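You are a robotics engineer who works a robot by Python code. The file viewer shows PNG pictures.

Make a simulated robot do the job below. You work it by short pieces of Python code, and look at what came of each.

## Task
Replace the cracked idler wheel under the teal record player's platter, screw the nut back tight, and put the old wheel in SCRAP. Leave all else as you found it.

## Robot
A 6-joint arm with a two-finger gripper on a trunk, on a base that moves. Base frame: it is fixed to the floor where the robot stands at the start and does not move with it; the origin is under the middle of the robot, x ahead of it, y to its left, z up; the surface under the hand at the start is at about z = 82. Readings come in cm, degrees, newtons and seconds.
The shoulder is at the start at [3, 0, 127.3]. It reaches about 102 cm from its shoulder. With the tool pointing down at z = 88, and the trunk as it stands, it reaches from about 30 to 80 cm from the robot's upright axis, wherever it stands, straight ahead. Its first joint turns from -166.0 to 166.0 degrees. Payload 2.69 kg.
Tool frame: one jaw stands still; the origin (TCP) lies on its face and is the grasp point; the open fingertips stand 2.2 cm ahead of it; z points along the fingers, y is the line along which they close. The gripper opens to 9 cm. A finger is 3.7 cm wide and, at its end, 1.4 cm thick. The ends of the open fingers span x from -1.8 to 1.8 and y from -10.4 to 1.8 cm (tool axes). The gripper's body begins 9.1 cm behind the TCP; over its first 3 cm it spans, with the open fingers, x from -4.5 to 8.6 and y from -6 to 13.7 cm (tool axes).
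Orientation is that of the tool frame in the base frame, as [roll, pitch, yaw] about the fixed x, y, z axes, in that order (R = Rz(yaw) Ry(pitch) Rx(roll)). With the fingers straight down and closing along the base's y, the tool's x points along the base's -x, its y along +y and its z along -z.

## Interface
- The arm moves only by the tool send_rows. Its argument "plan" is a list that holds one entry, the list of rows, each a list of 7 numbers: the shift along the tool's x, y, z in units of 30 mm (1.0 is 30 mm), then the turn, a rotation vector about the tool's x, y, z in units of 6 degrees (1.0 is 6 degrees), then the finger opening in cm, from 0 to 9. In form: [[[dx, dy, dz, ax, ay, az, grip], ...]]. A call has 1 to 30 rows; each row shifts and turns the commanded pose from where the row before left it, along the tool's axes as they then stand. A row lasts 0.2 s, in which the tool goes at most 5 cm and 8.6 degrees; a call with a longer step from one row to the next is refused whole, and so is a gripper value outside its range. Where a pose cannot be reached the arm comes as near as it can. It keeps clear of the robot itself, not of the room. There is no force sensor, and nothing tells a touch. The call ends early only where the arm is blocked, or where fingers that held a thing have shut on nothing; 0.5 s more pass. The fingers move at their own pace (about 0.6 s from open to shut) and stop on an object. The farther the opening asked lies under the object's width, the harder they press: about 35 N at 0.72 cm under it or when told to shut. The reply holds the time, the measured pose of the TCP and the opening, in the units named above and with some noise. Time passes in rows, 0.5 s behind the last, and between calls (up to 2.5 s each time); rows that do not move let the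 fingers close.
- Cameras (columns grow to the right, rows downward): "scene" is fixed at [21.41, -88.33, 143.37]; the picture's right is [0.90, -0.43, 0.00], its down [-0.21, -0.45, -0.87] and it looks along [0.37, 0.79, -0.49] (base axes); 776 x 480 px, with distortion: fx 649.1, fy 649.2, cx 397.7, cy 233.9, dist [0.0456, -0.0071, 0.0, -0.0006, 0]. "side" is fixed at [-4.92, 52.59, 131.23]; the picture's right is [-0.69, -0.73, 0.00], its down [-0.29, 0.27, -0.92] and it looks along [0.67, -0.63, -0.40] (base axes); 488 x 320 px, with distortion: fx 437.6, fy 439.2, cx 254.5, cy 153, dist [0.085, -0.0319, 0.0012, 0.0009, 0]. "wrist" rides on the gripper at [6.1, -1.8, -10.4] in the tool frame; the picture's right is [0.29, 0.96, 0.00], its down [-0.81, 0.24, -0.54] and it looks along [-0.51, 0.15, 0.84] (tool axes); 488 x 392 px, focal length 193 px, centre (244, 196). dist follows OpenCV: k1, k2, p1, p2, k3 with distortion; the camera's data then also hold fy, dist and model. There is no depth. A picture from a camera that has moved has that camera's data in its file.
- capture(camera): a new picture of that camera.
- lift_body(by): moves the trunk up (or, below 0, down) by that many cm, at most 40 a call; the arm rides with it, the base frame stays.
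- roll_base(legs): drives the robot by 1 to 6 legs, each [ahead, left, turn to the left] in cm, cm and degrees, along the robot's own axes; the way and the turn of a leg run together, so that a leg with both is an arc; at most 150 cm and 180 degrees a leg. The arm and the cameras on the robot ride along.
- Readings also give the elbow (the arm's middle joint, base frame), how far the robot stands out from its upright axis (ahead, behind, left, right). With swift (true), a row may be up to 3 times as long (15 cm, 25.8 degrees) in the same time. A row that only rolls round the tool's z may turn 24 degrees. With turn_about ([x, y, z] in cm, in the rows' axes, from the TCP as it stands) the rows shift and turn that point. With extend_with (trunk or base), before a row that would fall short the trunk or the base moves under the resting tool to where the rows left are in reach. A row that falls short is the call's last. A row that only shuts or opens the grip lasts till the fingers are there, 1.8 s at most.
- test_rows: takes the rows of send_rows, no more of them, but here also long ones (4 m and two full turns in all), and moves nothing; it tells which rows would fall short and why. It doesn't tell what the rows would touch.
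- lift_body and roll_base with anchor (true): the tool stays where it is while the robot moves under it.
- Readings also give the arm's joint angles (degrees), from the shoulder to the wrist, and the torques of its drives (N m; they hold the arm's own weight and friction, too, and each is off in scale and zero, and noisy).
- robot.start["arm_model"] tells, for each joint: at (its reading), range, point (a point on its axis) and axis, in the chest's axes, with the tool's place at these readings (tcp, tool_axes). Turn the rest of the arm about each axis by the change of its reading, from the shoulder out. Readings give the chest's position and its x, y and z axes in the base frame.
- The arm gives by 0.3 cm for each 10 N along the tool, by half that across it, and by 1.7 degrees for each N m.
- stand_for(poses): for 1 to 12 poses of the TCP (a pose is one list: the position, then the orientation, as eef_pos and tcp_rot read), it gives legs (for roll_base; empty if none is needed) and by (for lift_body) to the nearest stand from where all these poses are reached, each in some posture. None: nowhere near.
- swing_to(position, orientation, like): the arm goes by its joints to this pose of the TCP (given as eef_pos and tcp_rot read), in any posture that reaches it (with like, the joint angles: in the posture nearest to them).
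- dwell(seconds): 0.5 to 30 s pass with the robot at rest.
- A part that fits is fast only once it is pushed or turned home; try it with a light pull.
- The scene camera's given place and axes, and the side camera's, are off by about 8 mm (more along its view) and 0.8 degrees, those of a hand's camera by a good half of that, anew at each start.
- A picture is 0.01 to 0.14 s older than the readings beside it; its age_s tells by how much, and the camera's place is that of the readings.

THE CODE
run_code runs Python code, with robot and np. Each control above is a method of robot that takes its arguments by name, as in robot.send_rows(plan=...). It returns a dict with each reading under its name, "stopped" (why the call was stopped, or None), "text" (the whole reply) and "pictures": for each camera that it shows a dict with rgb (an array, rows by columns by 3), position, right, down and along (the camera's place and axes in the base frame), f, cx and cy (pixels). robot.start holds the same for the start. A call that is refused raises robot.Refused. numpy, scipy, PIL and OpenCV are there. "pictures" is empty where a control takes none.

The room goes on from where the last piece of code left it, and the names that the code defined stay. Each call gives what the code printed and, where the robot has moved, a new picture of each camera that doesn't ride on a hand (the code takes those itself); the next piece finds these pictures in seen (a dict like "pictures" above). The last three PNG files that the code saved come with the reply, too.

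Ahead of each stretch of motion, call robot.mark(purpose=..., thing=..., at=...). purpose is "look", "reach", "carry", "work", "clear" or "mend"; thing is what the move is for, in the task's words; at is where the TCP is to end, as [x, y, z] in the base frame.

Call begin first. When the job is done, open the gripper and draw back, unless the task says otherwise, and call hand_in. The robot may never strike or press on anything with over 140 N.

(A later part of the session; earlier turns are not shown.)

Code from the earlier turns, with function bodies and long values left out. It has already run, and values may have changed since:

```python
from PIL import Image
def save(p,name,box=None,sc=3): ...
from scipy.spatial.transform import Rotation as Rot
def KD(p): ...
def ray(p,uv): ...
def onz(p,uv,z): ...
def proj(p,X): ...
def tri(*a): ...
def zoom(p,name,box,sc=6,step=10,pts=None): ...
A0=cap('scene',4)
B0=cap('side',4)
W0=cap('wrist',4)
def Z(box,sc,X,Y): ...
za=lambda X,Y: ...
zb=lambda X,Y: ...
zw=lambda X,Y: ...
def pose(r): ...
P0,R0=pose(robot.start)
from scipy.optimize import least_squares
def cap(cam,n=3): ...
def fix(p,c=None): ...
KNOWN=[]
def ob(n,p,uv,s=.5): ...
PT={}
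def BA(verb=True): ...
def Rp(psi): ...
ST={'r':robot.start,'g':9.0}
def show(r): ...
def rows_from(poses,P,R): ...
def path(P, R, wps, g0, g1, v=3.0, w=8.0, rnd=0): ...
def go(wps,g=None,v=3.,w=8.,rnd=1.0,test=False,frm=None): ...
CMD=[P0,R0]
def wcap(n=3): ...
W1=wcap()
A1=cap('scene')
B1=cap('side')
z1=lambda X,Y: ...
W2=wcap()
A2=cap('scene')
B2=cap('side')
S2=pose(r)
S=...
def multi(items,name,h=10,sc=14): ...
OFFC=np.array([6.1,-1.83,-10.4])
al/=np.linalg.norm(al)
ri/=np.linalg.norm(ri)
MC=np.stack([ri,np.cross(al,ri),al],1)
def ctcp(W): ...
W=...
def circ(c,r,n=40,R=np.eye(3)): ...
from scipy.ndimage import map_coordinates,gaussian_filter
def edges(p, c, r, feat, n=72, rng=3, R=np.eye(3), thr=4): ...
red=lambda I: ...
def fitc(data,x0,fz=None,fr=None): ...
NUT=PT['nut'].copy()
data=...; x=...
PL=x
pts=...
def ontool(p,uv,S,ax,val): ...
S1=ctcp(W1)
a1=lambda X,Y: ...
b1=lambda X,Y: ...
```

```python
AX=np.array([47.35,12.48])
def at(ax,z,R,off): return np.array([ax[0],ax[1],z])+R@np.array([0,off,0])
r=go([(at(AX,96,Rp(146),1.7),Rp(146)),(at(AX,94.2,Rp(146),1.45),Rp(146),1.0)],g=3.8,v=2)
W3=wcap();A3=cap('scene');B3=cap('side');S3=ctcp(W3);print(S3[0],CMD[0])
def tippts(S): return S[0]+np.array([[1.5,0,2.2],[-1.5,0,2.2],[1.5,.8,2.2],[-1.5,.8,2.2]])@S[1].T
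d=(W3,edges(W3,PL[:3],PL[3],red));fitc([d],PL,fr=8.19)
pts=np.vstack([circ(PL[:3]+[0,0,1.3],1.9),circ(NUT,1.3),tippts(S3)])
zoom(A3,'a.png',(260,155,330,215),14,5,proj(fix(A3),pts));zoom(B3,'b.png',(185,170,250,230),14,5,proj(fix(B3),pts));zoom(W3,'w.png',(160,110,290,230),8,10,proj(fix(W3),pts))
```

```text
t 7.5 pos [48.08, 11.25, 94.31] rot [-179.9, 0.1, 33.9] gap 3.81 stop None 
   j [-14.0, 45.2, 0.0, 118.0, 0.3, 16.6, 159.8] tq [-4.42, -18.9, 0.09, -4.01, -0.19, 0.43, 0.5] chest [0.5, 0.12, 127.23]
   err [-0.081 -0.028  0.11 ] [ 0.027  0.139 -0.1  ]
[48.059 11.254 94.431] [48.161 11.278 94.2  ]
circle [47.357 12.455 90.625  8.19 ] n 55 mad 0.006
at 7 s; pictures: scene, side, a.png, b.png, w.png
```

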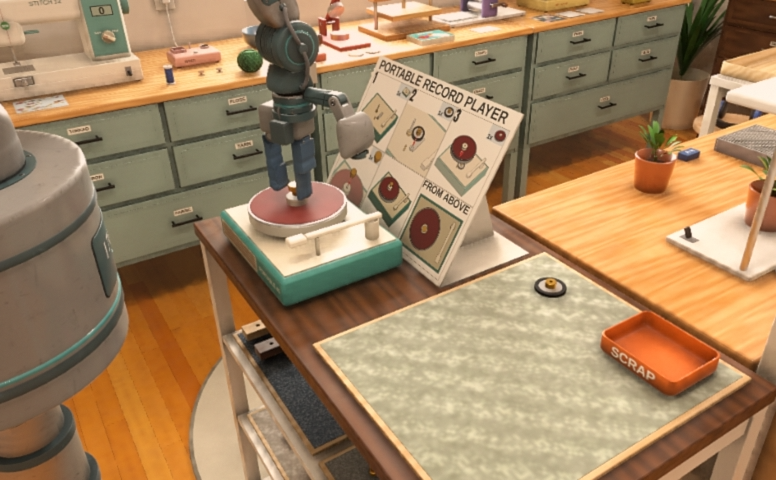

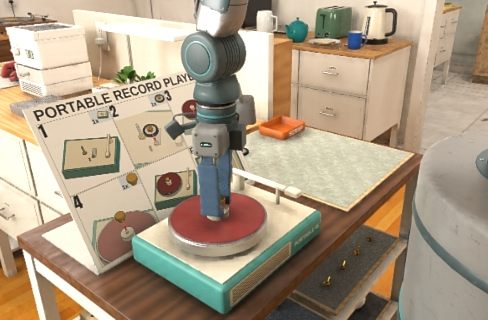

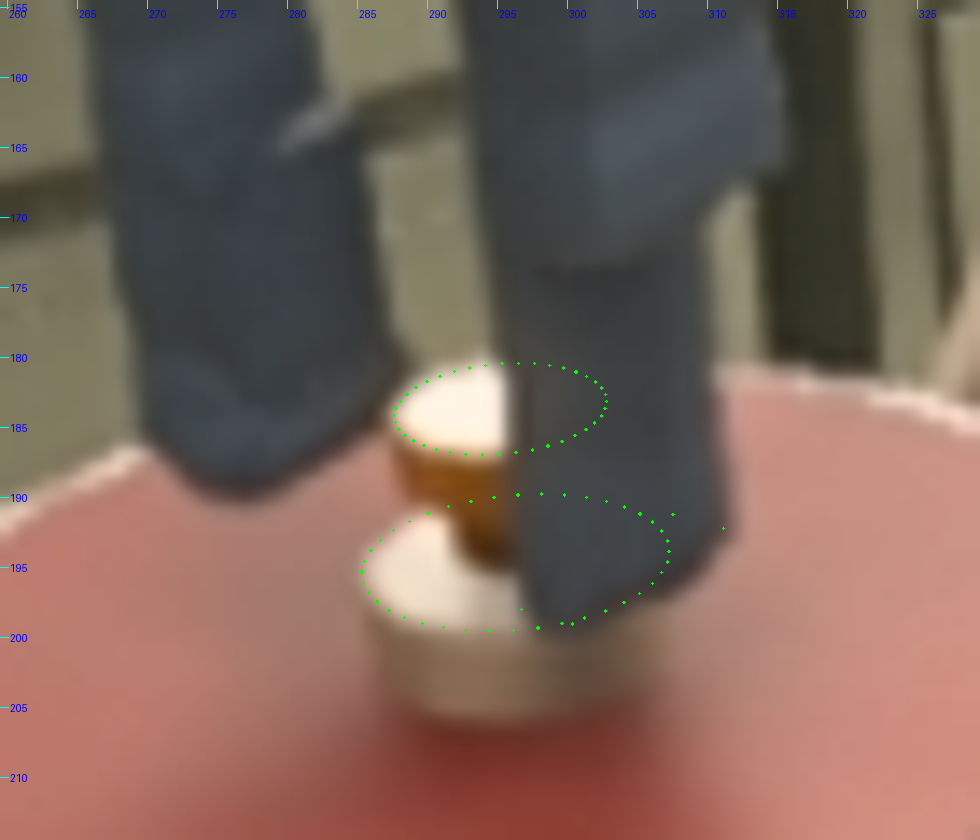

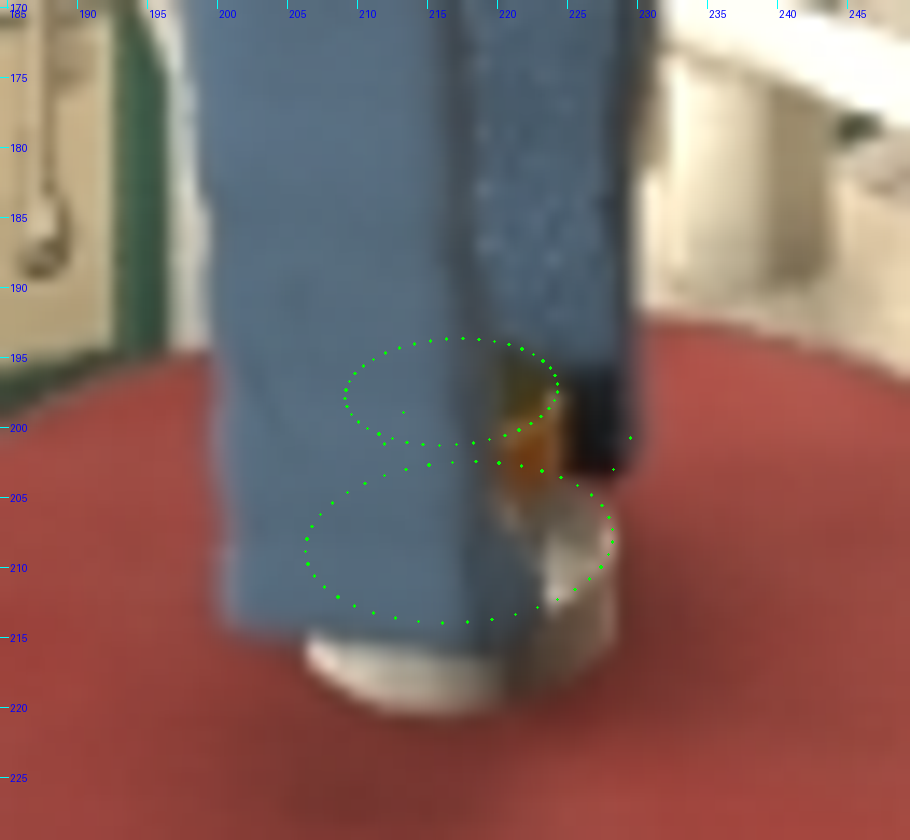

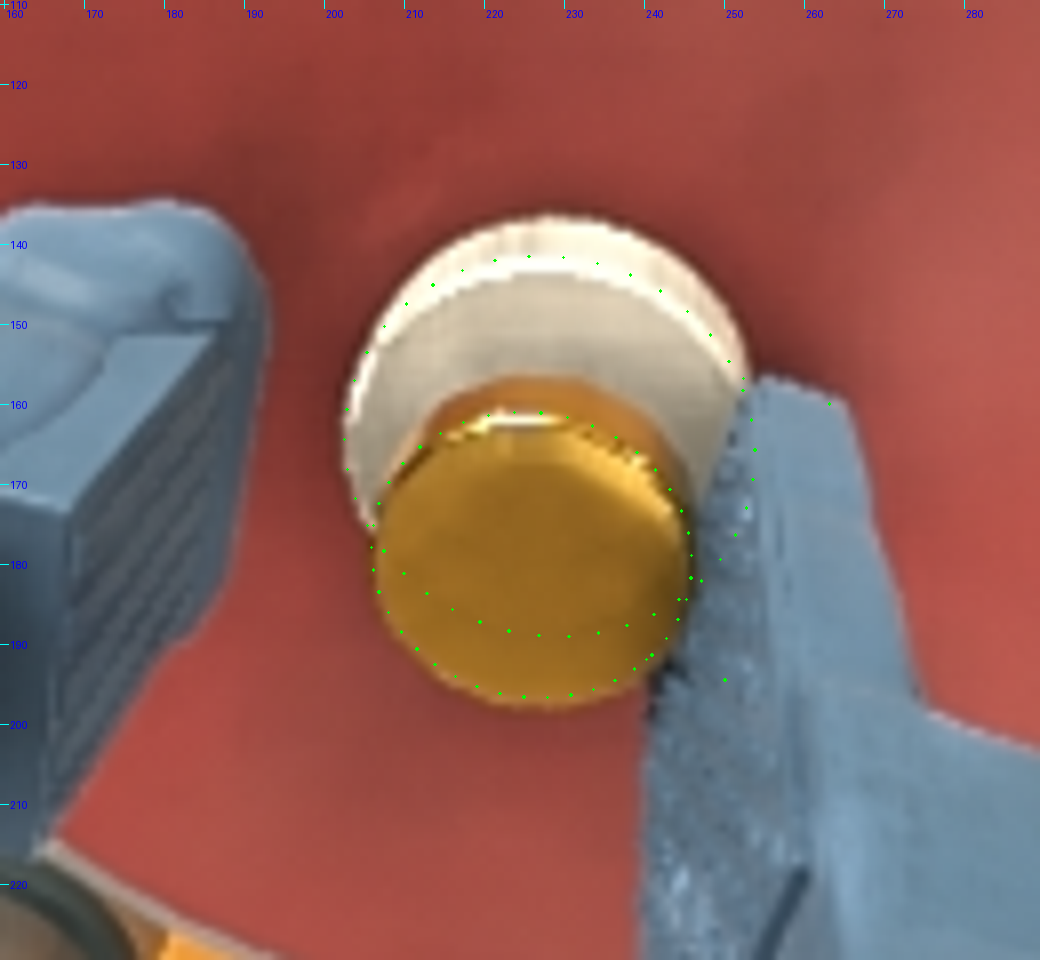

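```python
def grip(g):
    r=robot.send_rows(plan=[[[0,0,0,0,0,0,float(g)]]]);ST['g']=g;show(r);print('   err',pose(r)[0]-CMD[0],np.degrees(Rot.from_matrix(pose(r)[1]@CMD[1].T).as_rotvec()));return r
def run(ps,**k):
    rows=rows_from(ps,*CMD);rows=[[0. if abs(v)<1e-9 else v for v in r] for r in rows]
    r=robot.send_rows(plan=[rows],**k);CMD[:]=[ps[-1][0],ps[-1][1]];ST['g']=ps[-1][2];show(r)
    print('   err',pose(r)[0]-CMD[0],np.degrees(Rot.from_matrix(pose(r)[1]@CMD[1].T).as_rotvec()));return r
AXC=AX+[.06,0]
p=at(AXC,94.08,Rp(146),1.3)
r=run([(p,Rp(146),3.8),(p,Rp(146),1.6)])
W4=wcap();A4=cap('scene');B4=cap('side');S4=ctcp(W4);print(S4[0],CMD[0])
d=(W4,edges(W4,PL[:3],PL[3],red));x=fitc([d],PL,fr=8.19);print('axis in tool',S4[1].T@(x[:3]-S4[0]))
pts=np.vstack([circ(PL[:3]+[0,0,1.3],1.9),circ(NUT,1.3),tippts(S4)])
zoom(A4,'a.png',(260,155,330,215),14,5,proj(fix(A4),pts));zoom(W4,'w.png',(160,110,290,230),8,10,proj(fix(W4),pts))
print(r['text'])
```

```text
t 8.3 pos [48.06, 11.49, 94.27] rot [179.7, 0.0, 33.9] gap 2.53 stop None 
   j [-14.3, 45.3, 0.0, 118.0, -0.6, 16.4, 161.0] tq [-4.92, -18.2, 0.79, -2.43, 0.01, 0.78, 0.55] chest [0.5, 0.11, 127.23]
   err [-0.077  0.088  0.19 ] [-0.249 -0.168 -0.1  ]
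[48.06  11.382 94.237] [48.137 11.402 94.08 ]
circle [47.328 12.492 90.514  8.19 ] n 55 mad 0.009
axis in tool [ 0.013 -1.337  3.721]
time: 8.3
eef_pos: [48.06, 11.49, 94.27]
tcp_rot: [179.7, 0.0, 33.9]
finger_gap: 2.53
joint angles: [-14.3, 45.3, 0.0, 118.0, -0.6, 16.4, 161.0]
joint torques: [-4.92, -18.2, 0.79, -2.43, 0.01, 0.78, 0.55]
elbow: [33.57, 7.83, 153.09]
joints allow a turn about the tool's z of: [10.0, -330.0]
trunk travel left (down, up): [-34.2, 19.8]
robot x, y, heading: [0.57, 0.1, -0.1]
stands out: [59.0, 27.0, 27.0, 27.0]
chest position: [0.5, 0.11, 127.23]
chest axes: [[1.0, 0.0, -0.0032], [0.0, 1.0, -0.0004], [0.0032, 0.0004, 1.0]]
at 8 s; pictures: scene, side, a.png, w.png
```

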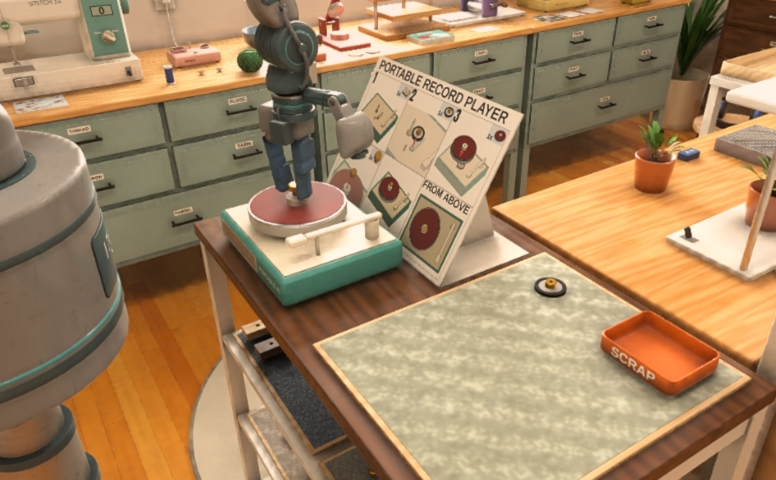

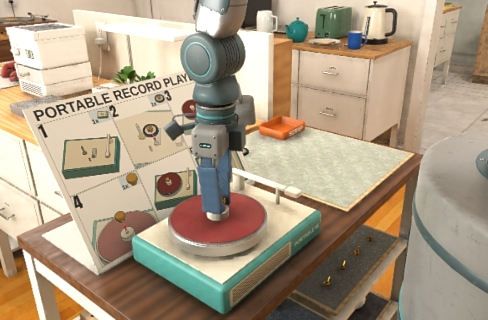

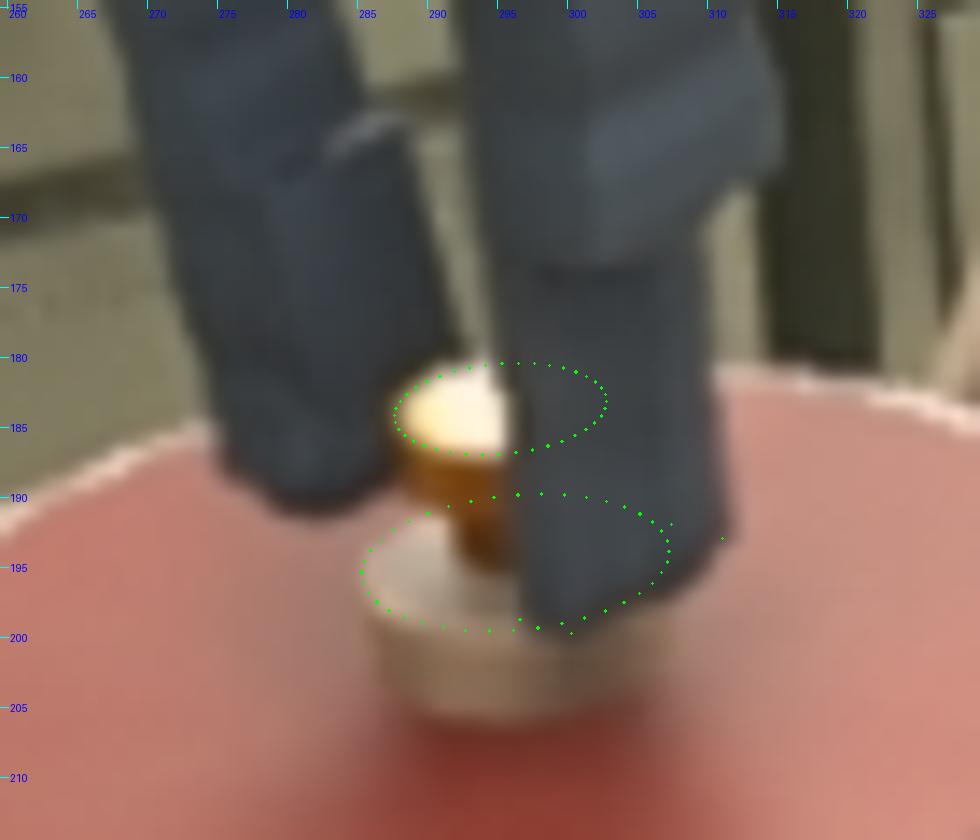

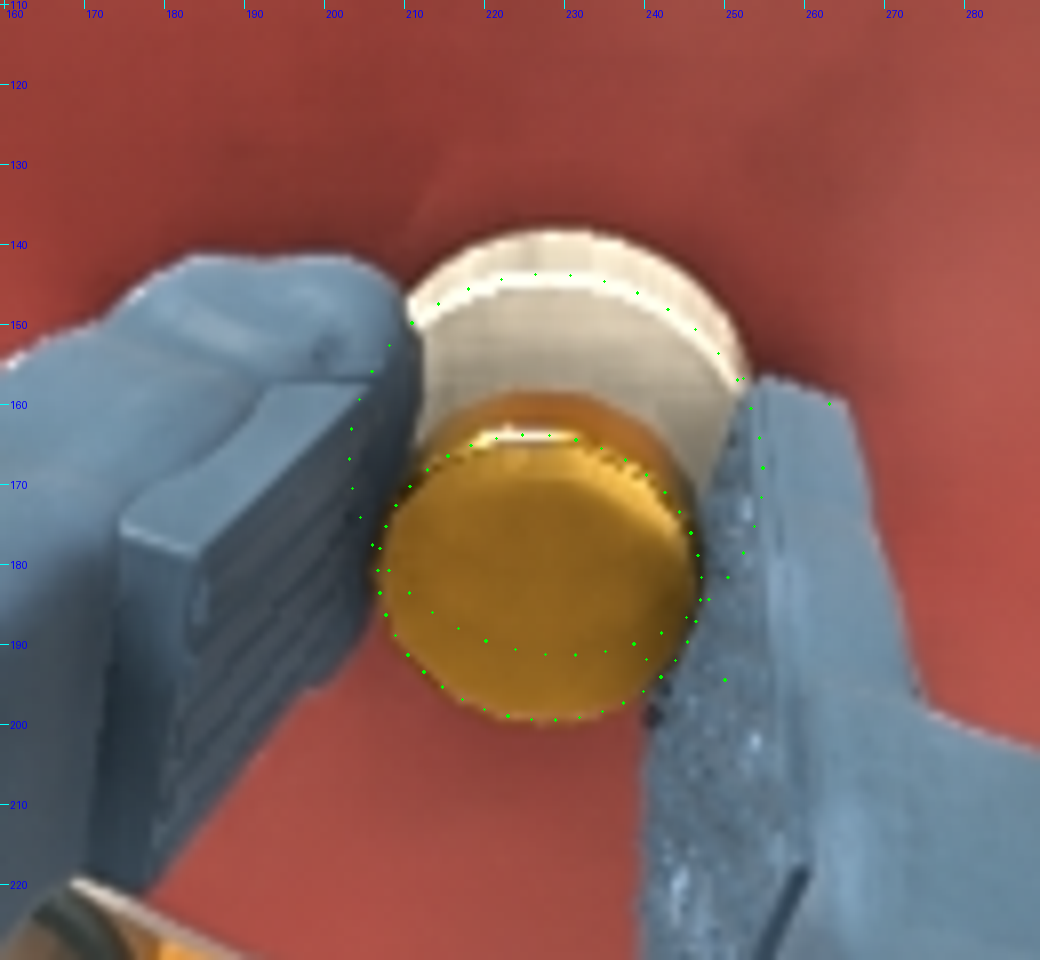

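```python
def screw(psi0,psi1,z0,z1,g,ax=None,off=1.3,step=8.3,off1=None):
    ax=AXC if ax is None else ax;n=int(np.ceil(abs(psi1-psi0)/step));off1=off if off1 is None else off1
    return [(at(ax,z0+(z1-z0)*t,Rp(psi0+(psi1-psi0)*t),off+(off1-off)*t),Rp(psi0+(psi1-psi0)*t),g) for t in np.arange(1,n+1)/n]
def look(extra=None):
    global W,A,B,S
    W=wcap();A=cap('scene');B=cap('side');S=ctcp(W);print('ctcp',S[0],'cmd',CMD[0])
    x=PL.copy()
    for k in range(2):x=fitc([(W,edges(W,x[:3],x[3],red,rng=4))],x,fr=8.19)
    print('axis in tool',S[1].T@(x[:3]-S[0]),'tcp by platter',S[0]+PL[:3]-x[:3])
    pts=np.vstack([circ(PL[:3]+[0,0,1.3],1.9),circ(NUT,1.3),tippts(S),[PT[n] for n in('dFL','dFR','dBL','dBR')]])
    zoom(A,'a.png',(215,150,405,285),6,10,proj(fix(A),pts));zoom(B,'b.png',(125,160,325,290),6,10,proj(fix(B),pts));zoom(W,'w.png',(160,110,290,230),8,10,proj(fix(W),pts+x[:3]-PL[:3]))
robot.mark(purpose='work',thing='nut',at=[float(v) for v in at(AX,94.4,Rp(-178),1.3)])
r=run(screw(146,56,94.08,94.13,1.6));look()
```

```text
t 11.0 pos [48.51, 13.14, 94.31] rot [-179.8, 0.2, 124.2] gap 2.53 stop None 
   j [-16.4, 45.9, 0.0, 116.2, -1.1, 17.9, 73.2] tq [-8.86, -18.48, 0.44, -3.41, 1.16, 0.01, 0.61] chest [0.41, 0.0, 127.24]
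   err [ 0.022 -0.067  0.18 ] [-0.278  0.053  0.2  ]
ctcp [48.414 13.06  94.268] cmd [48.488 13.207 94.13 ]
circle [47.34  12.305 90.541  8.19 ] n 55 mad 0.009
circle [47.341 12.303 90.539  8.19 ] n 55 mad 0.011
axis in tool [-0.007 -1.302  3.732] tcp by platter [48.414 13.231 94.27 ]
at 11 s; pictures: scene, side, a.png, b.png, w.png
```

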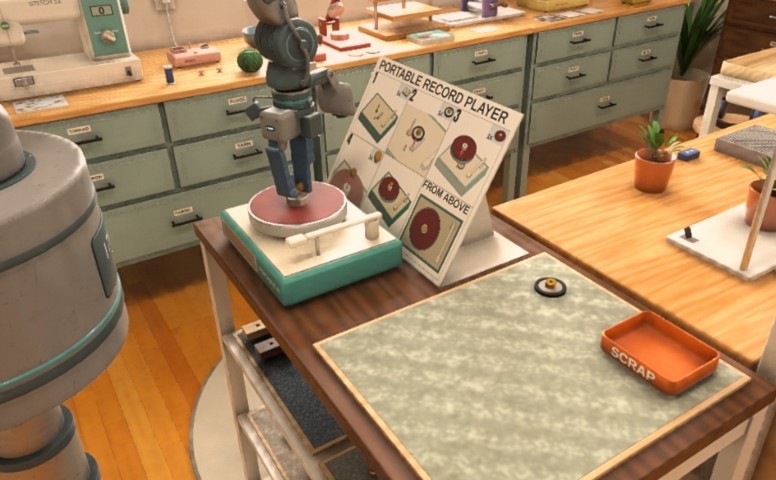

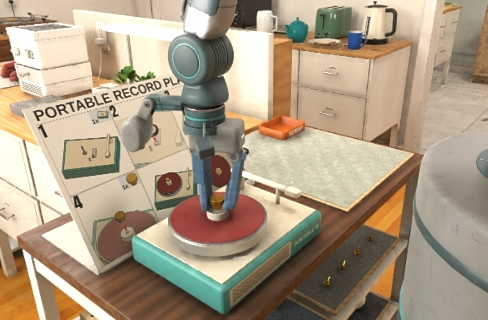

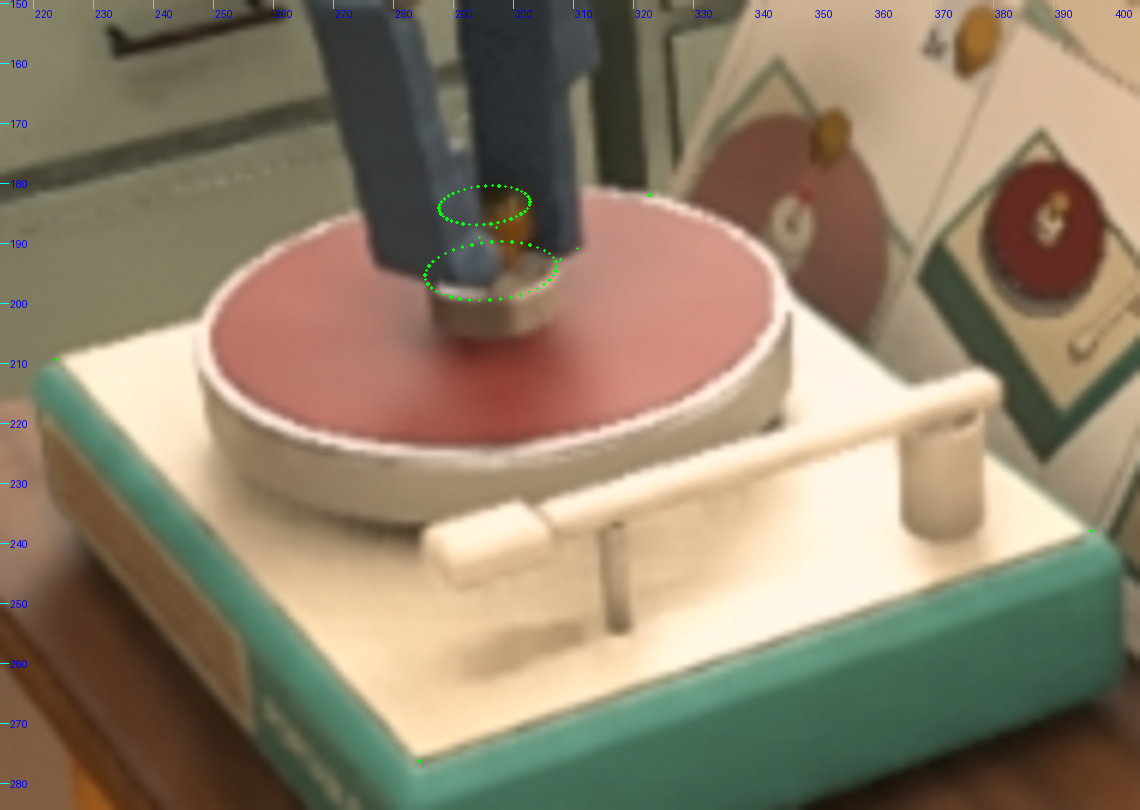

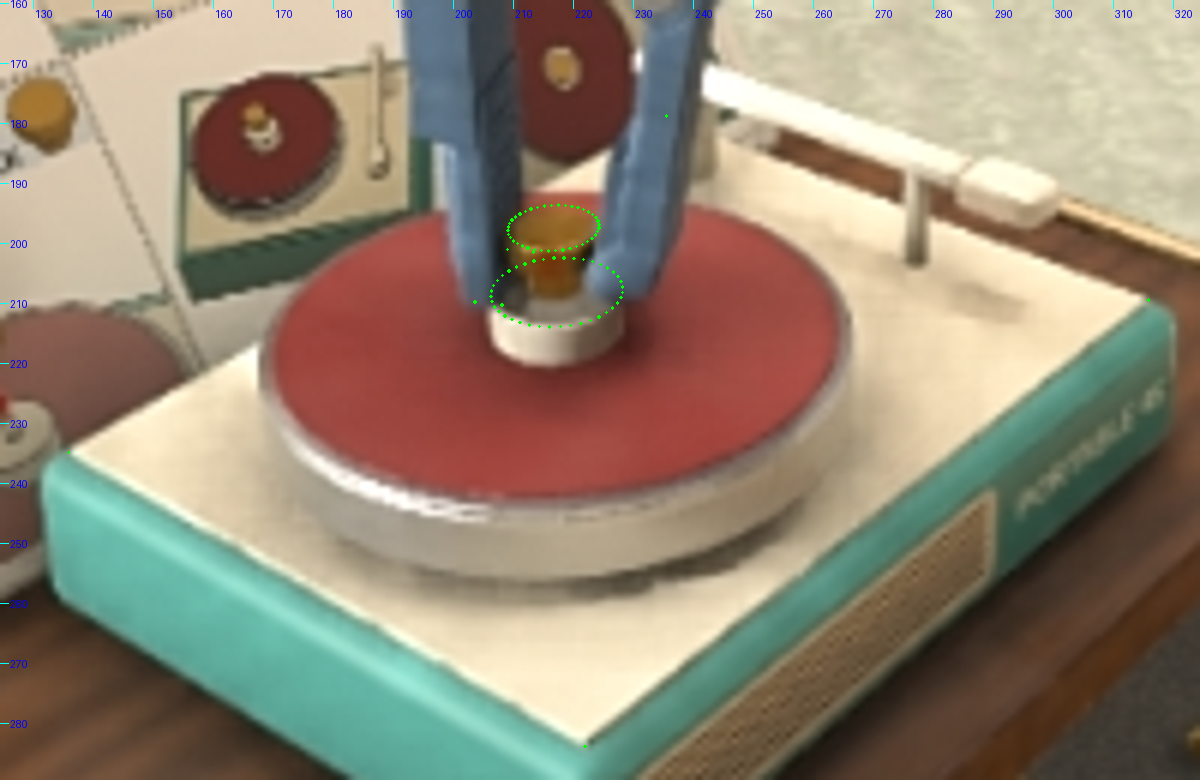

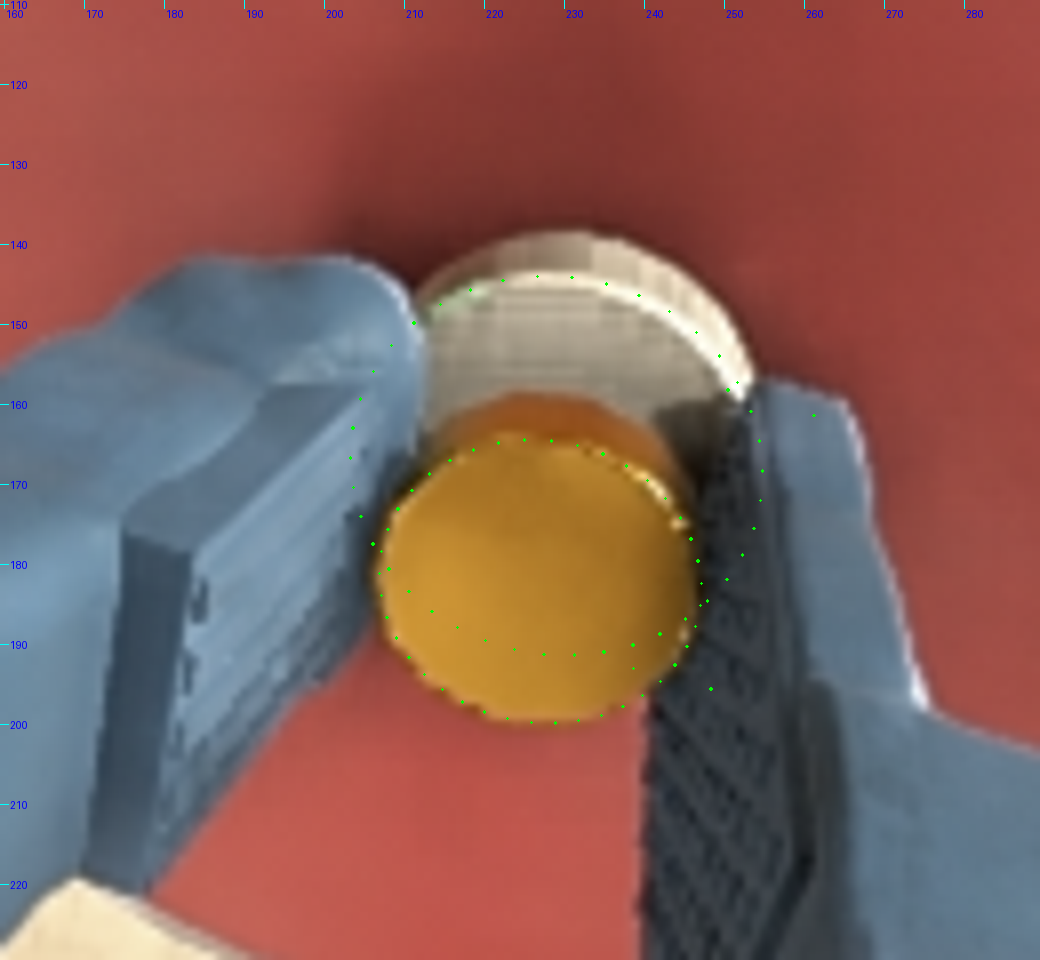

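```python
AXC=np.array([47.40,12.41])
r=run(screw(56,-178,94.13,94.28,1.6));look()
```

```text
t 17.1 pos [47.39, 11.09, 94.3] rot [179.8, 0.3, -2.0] gap 2.53 stop None 
   j [-14.3, 44.9, 0.0, 119.2, -0.2, 16.1, -163.5] tq [-6.77, -19.15, 0.24, -3.53, 0.24, 0.44, 0.61] chest [0.44, -0.04, 127.27]
   err [ 0.035 -0.021  0.02 ] [-0.189  0.307  0.001]
ctcp [47.38  11.076 94.304] cmd [47.355 11.111 94.28 ]
circle [47.41  12.39  90.499  8.19 ] n 55 mad 0.007
circle [47.41  12.389 90.499  8.19 ] n 55 mad 0.009
axis in tool [ 0.005 -1.32   3.803] tcp by platter [47.311 11.161 94.347]
at 17 s; pictures: scene, side, a.png, b.png, w.png
```

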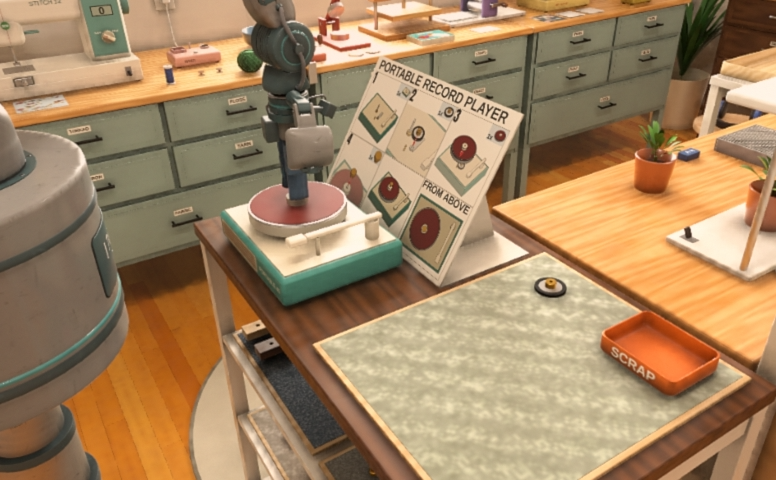

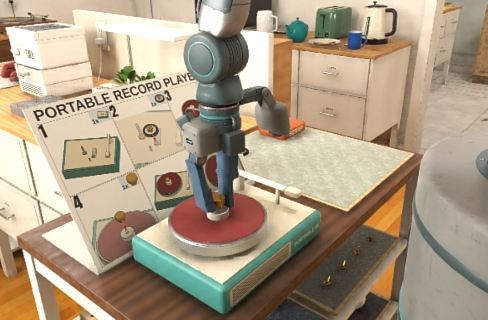

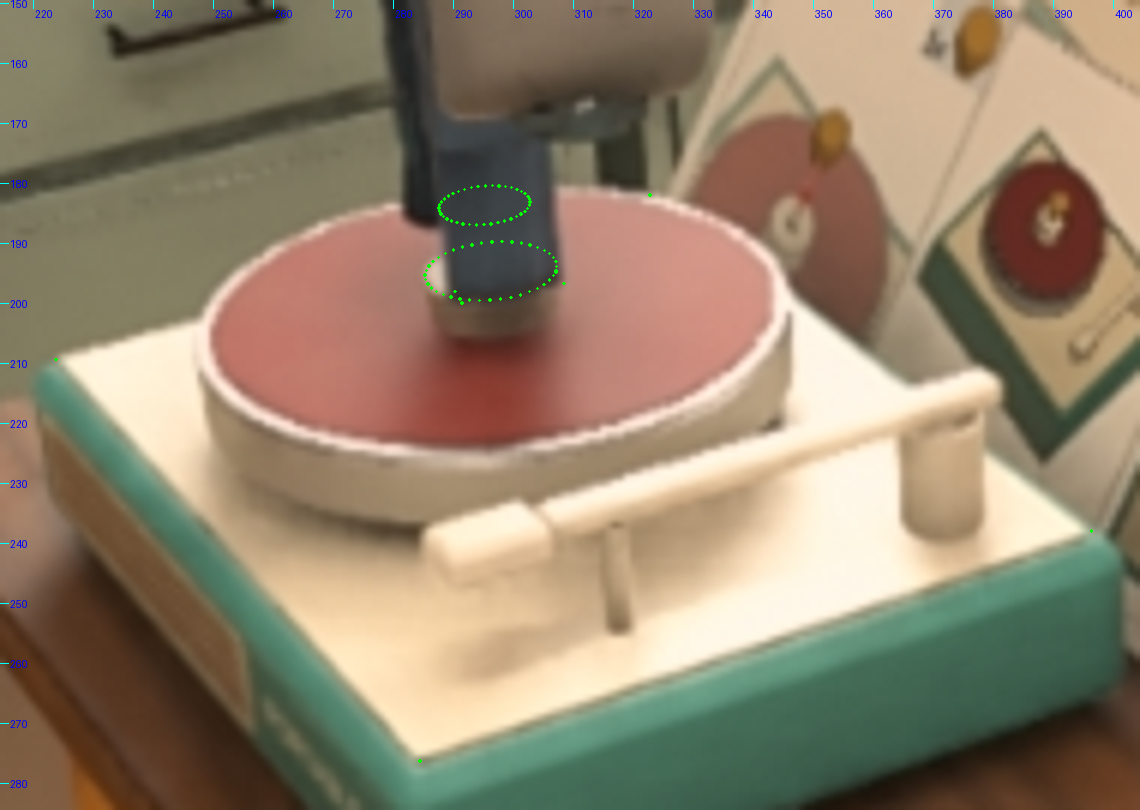

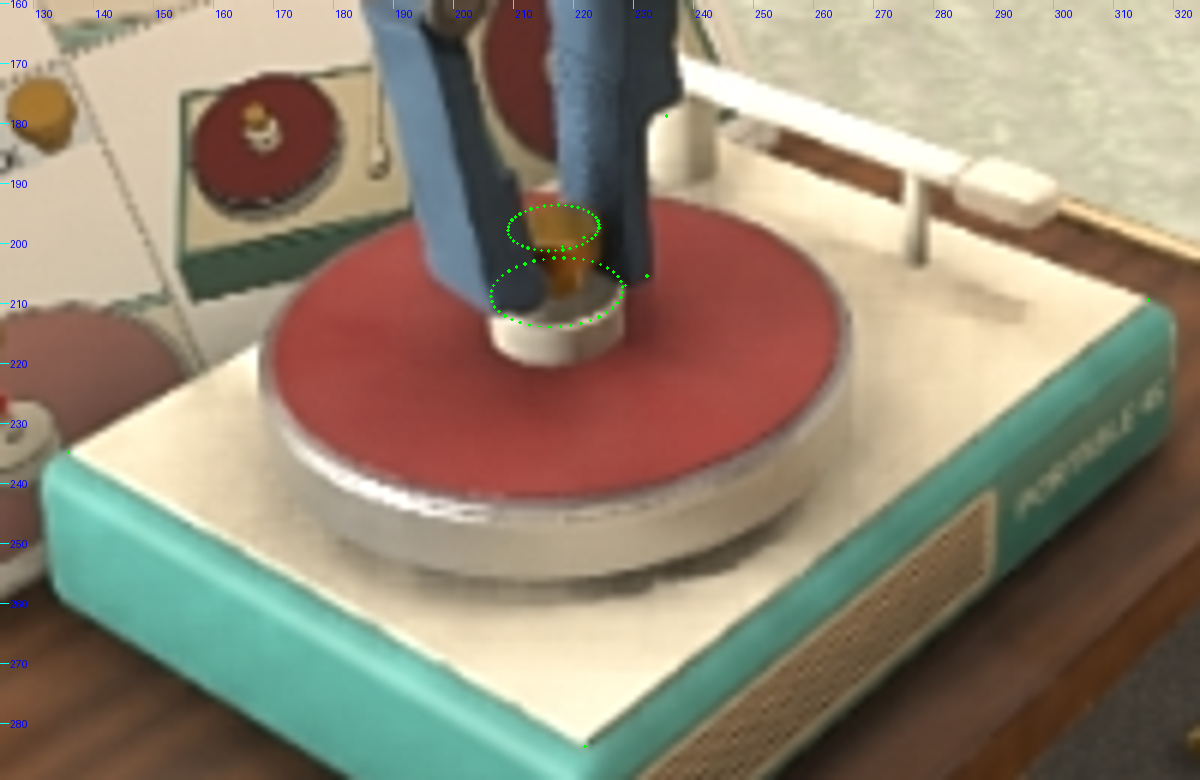

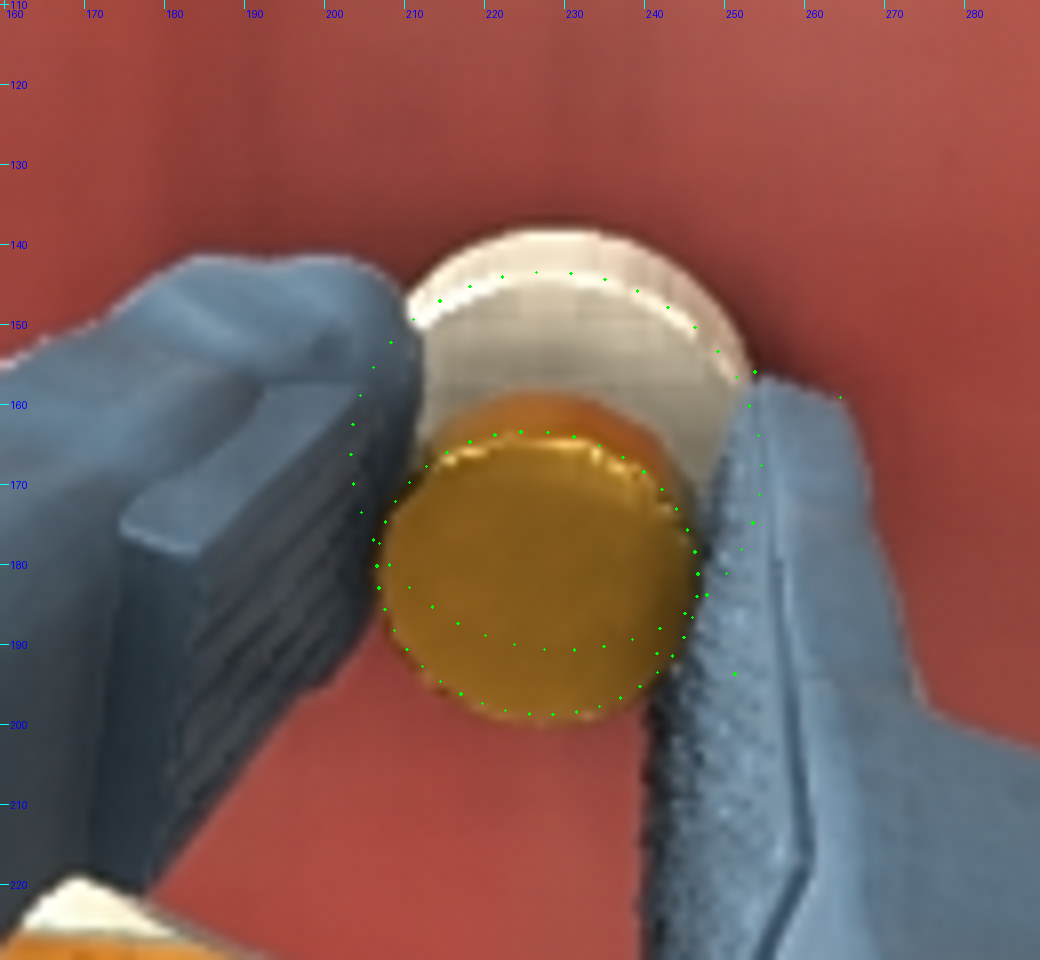

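```python
r=run([(at(AXC,94.48,Rp(-178),1.3),Rp(-178),1.6)]);look()
import os
for f in('a.png','b.png','w.png'):os.remove(f)
```

```text
t 17.5 pos [47.39, 11.09, 94.3] rot [179.8, 0.3, -2.1] gap 2.53 stop None 
   j [-14.3, 44.8, 0.0, 119.2, -0.2, 16.0, -163.5] tq [-4.92, -20.93, 1.56, -4.14, 0.25, 0.46, 0.41] chest [0.48, -0.0, 127.26]
   err [ 0.035 -0.021 -0.18 ] [-0.189  0.307 -0.099]
ctcp [47.378 11.075 94.305] cmd [47.355 11.111 94.48 ]
circle [47.407 12.389 90.502  8.19 ] n 55 mad 0.006
circle [47.407 12.388 90.5    8.19 ] n 55 mad 0.009
axis in tool [ 0.004 -1.322  3.803] tcp by platter [47.313 11.16  94.347]
at 18 s; pictures: scene, side
```

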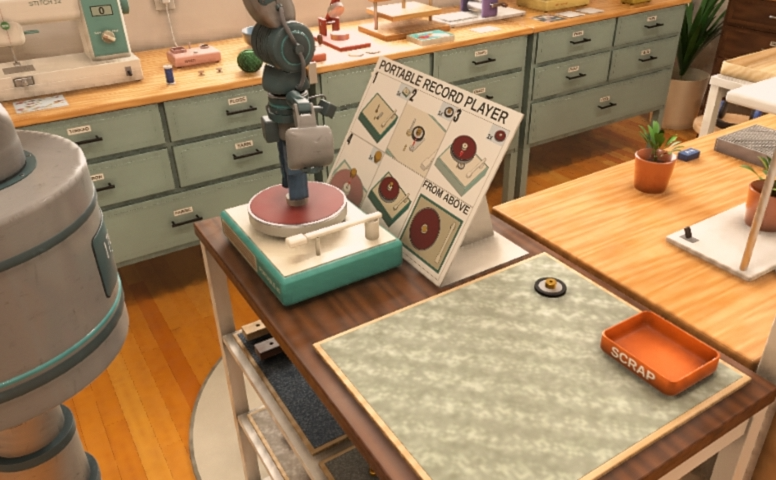

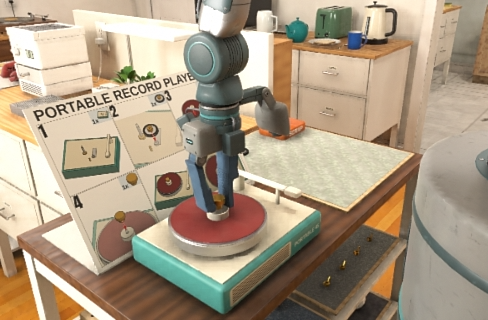

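```python
def run_about(ps,ta):
    ta=np.array(ta,float)
    rows=rows_from([(p+R@ta,R,g) for p,R,g in ps],CMD[0]+CMD[1]@ta,CMD[1]);rows=[[0. if abs(v)<1e-7 else v for v in r] for r in rows]
    r=robot.send_rows(plan=[rows],turn_about=[float(v) for v in ta]);CMD[:]=[ps[-1][0],ps[-1][1]];ST['g']=ps[-1][2];show(r)
    print('   err',pose(r)[0]-CMD[0],np.degrees(Rot.from_matrix(pose(r)[1]@CMD[1].T).as_rotvec()));return r
def rewind(psi0,psi1,z,z1=None):
    z1=z if z1 is None else z1
    ps=[(at(AXC,z,Rp(psi0),1.3),Rp(psi0),1.6),(at(AXC,z,Rp(psi0),1.3),Rp(psi0),3.7),(at(AXC,z,Rp(psi0),1.75),Rp(psi0),3.7)]
    ps+=screw(psi0,psi1,z,z,3.7,off=1.75,step=22)
    ps+=[(at(AXC,z1,Rp(psi1),1.3),Rp(psi1),3.7),(at(AXC,z1,Rp(psi1),1.3),Rp(psi1),1.6)]
    return run_about(ps,[0,-1.75,0])
def rm(*fs):
    for f in fs:os.remove(f+'.png')
AXC=np.array([47.40,12.39])
robot.mark(purpose='reach',thing='nut',at=[float(v) for v in at(AX,94.3,Rp(146),1.3)])
r=rewind(-178,146,94.2,94.12);look();rm('a','b')
```

```text
Traceback (most recent call last):
  File "code17", line 17, in <module>
    r=rewind(-178,146,94.2,94.12);look();rm('a','b')
  File "code17", line 12, in rewind
    return run_about(ps,[0,-1.75,0])
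  File "code17", line 5, in run_about
    r=robot.send_rows(plan=[rows],turn_about=[float(v) for v in ta]);CMD[:]=[ps[-1][0],ps[-1][1]];ST['g']=ps[-1][2];show(r)
Refused: row 4 steps farther than a row can; nothing moved
at 18 s; pictures: scene, side
```

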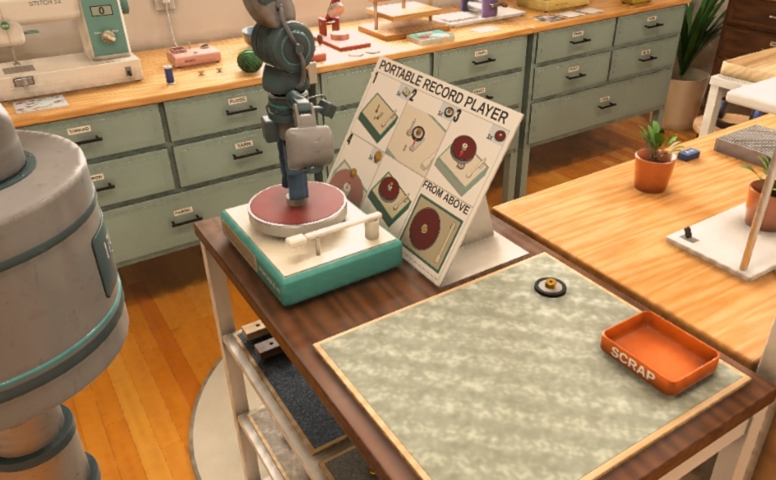

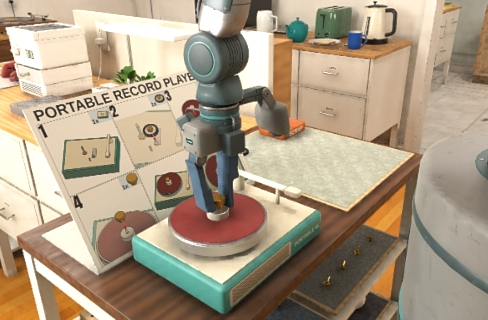

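```python
def rewind(psi0,psi1,z,z1=None):
    z1=z if z1 is None else z1;s=np.sign(psi1-psi0)
    ps=[(at(AXC,z,Rp(psi0),1.3),Rp(psi0),1.6),(at(AXC,z,Rp(psi0),1.3),Rp(psi0),3.8),(at(AXC,z+.3,Rp(psi0),1.7),Rp(psi0),3.8)]
    a=psi0+s*16;b=psi1-s*16
    ps+=[(at(AXC,z+1.6,Rp(psi0+s*8),1.8),Rp(psi0+s*8),3.8)]
    top=at(AXC,z+3,Rp(a),1.8);ps+=[(top,Rp(a),3.8)]
    n=int(np.ceil(abs(b-a)/23.5));ps+=[(top,Rp(a+(b-a)*k/n),3.8) for k in range(1,n+1)]
    ps+=[(at(AXC,z+3,Rp(b+s*8),1.8),Rp(b+s*8),3.8),(at(AXC,z+2.5,Rp(psi1),1.8),Rp(psi1),3.8),(at(AXC,z1+1.2,Rp(psi1),1.8),Rp(psi1),3.8),(at(AXC,z1+.2,Rp(psi1),1.65),Rp(psi1),3.8)]
    ps+=[(at(AXC,z1,Rp(psi1),1.3),Rp(psi1),3.8),(at(AXC,z1,Rp(psi1),1.3),Rp(psi1),1.6)]
    return run(ps)
r=rewind(-178,146,94.2,94.12);look();rm('a','b')
```

```text
t 23.2 pos [48.0, 11.43, 94.12] rot [179.8, 0.1, 33.8] gap 2.53 stop None 
   j [-14.3, 45.4, 0.0, 118.0, -0.9, 16.4, 161.4] tq [-6.94, -18.13, 2.0, -3.42, 0.4, 0.59, 0.42] chest [0.45, -0.02, 127.26]
   err [-0.127  0.118  0.   ] [-0.222 -0.029 -0.2  ]
ctcp [48.027 11.317 94.302] cmd [48.127 11.312 94.12 ]
circle [47.339 12.43  90.624  8.19 ] n 55 mad 0.008
circle [47.34  12.428 90.625  8.19 ] n 55 mad 0.006
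axis in tool [ 0.053 -1.33   3.668] tcp by platter [48.029 11.363 94.218]
at 23 s; pictures: scene, side, w.png
```

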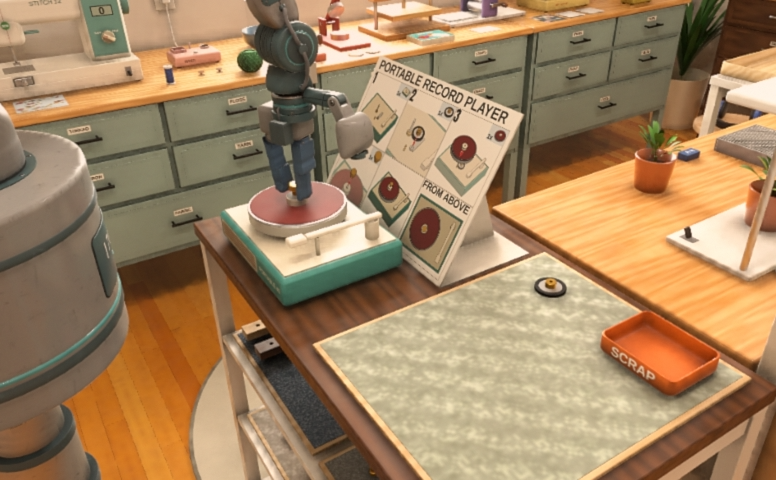

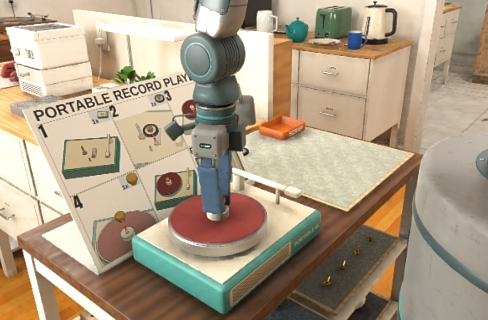

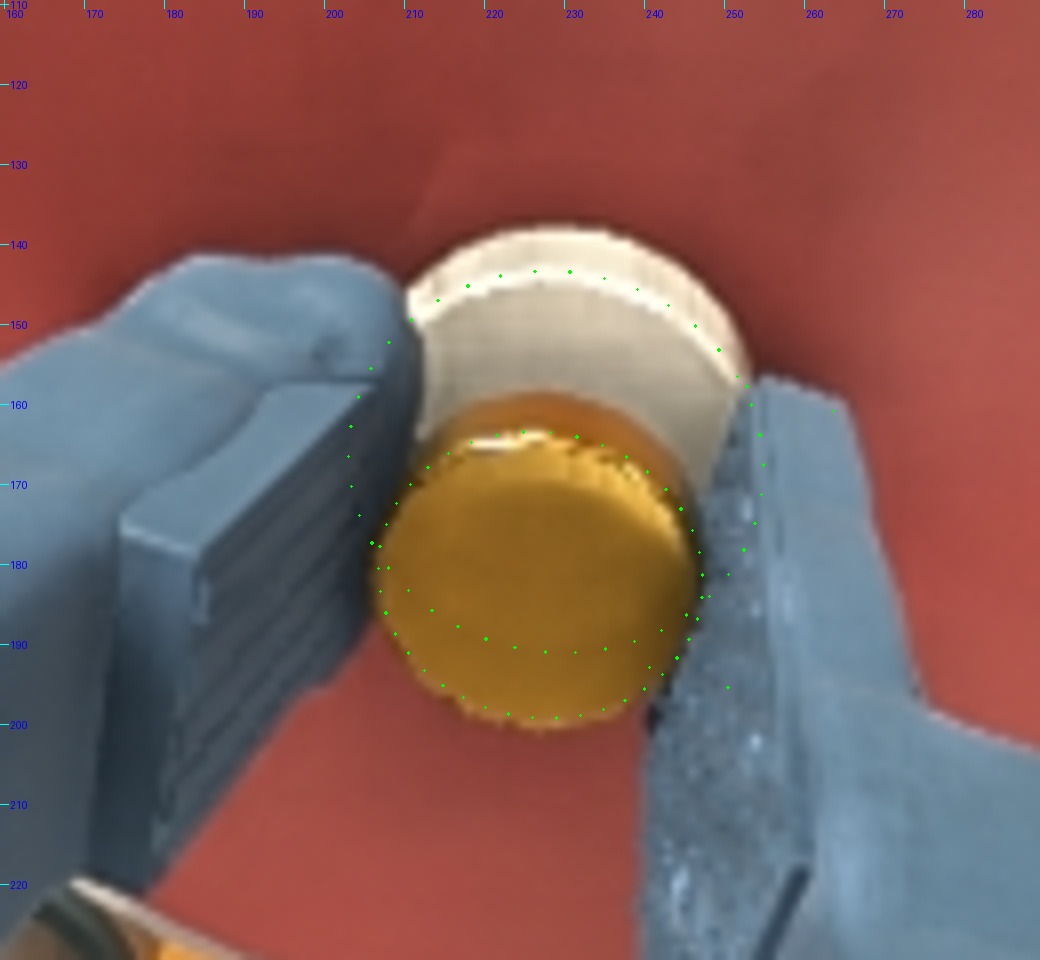

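```python
def rel(n=2):
    W=wcap(n);S=ctcp(W);x=PL.copy()
    for k in range(2):x=fitc([(W,edges(W,x[:3],x[3],red,rng=4))],x,fr=8.19)
    h=S[0][2]-x[2];print('  height over platter',round(h,3),'axis in tool',S[1].T@(x[:3]-S[0]));return h
robot.mark(purpose='work',thing='nut',at=[float(v) for v in at(AX,94.5,Rp(-178),1.3)])
h0=rel()
r=run(screw(146,-16,94.2,94.42,1.6));h1=rel()
if h1-h0<.13:
    r=run(screw(-16,-178,94.42,94.48,1.6));h2=rel()
look();rm('a')
```

```text
circle [47.338 12.429 90.627  8.19 ] n 55 mad 0.006
circle [47.34  12.428 90.625  8.19 ] n 55 mad 0.004
  height over platter 3.677 axis in tool [ 0.053 -1.33   3.668]
t 27.6 pos [47.2, 13.79, 94.16] rot [179.5, 0.1, -164.0] gap 2.53 stop None 
   j [-17.1, 45.2, 0.0, 118.6, 1.4, 16.1, -0.3] tq [-5.17, -21.42, 1.71, -3.91, 0.18, 0.89, 0.52] chest [0.57, -0.02, 127.29]
   err [ 0.158  0.15  -0.26 ] [0.508 0.042 0.   ]
circle [47.515 12.442 90.582  8.19 ] n 55 mad 0.009
circle [47.519 12.442 90.577  8.19 ] n 53 mad 0.007
  height over platter 3.653 axis in tool [ 0.021 -1.352  3.642]
t 32.0 pos [47.31, 11.12, 94.13] rot [179.3, 0.6, -2.0] gap 2.48 stop None 
   j [-14.5, 45.1, 0.0, 119.0, -1.9, 16.4, -161.7] tq [-4.74, -23.16, 0.53, -5.77, 0.16, -0.11, 0.65] chest [0.37, 0.05, 127.25]
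   err [-0.045  0.029 -0.35 ] [-0.679  0.624  0.004]
circle [47.361 12.533 90.687  8.19 ] n 55 mad 0.008
circle [47.362 12.533 90.69   8.19 ] n 55 mad 0.008
  height over platter 3.648 axis in tool [ 0.052 -1.353  3.631]
ctcp [47.299 11.228 94.338] cmd [47.355 11.091 94.48 ]
circle [47.361 12.534 90.687  8.19 ] n 55 mad 0.007
circle [47.361 12.533 90.688  8.19 ] n 55 mad 0.008
axis in tool [ 0.051 -1.354  3.632] tcp by platter [47.279 11.169 94.191]
at 32 s; pictures: scene, side, b.png, w.png
```

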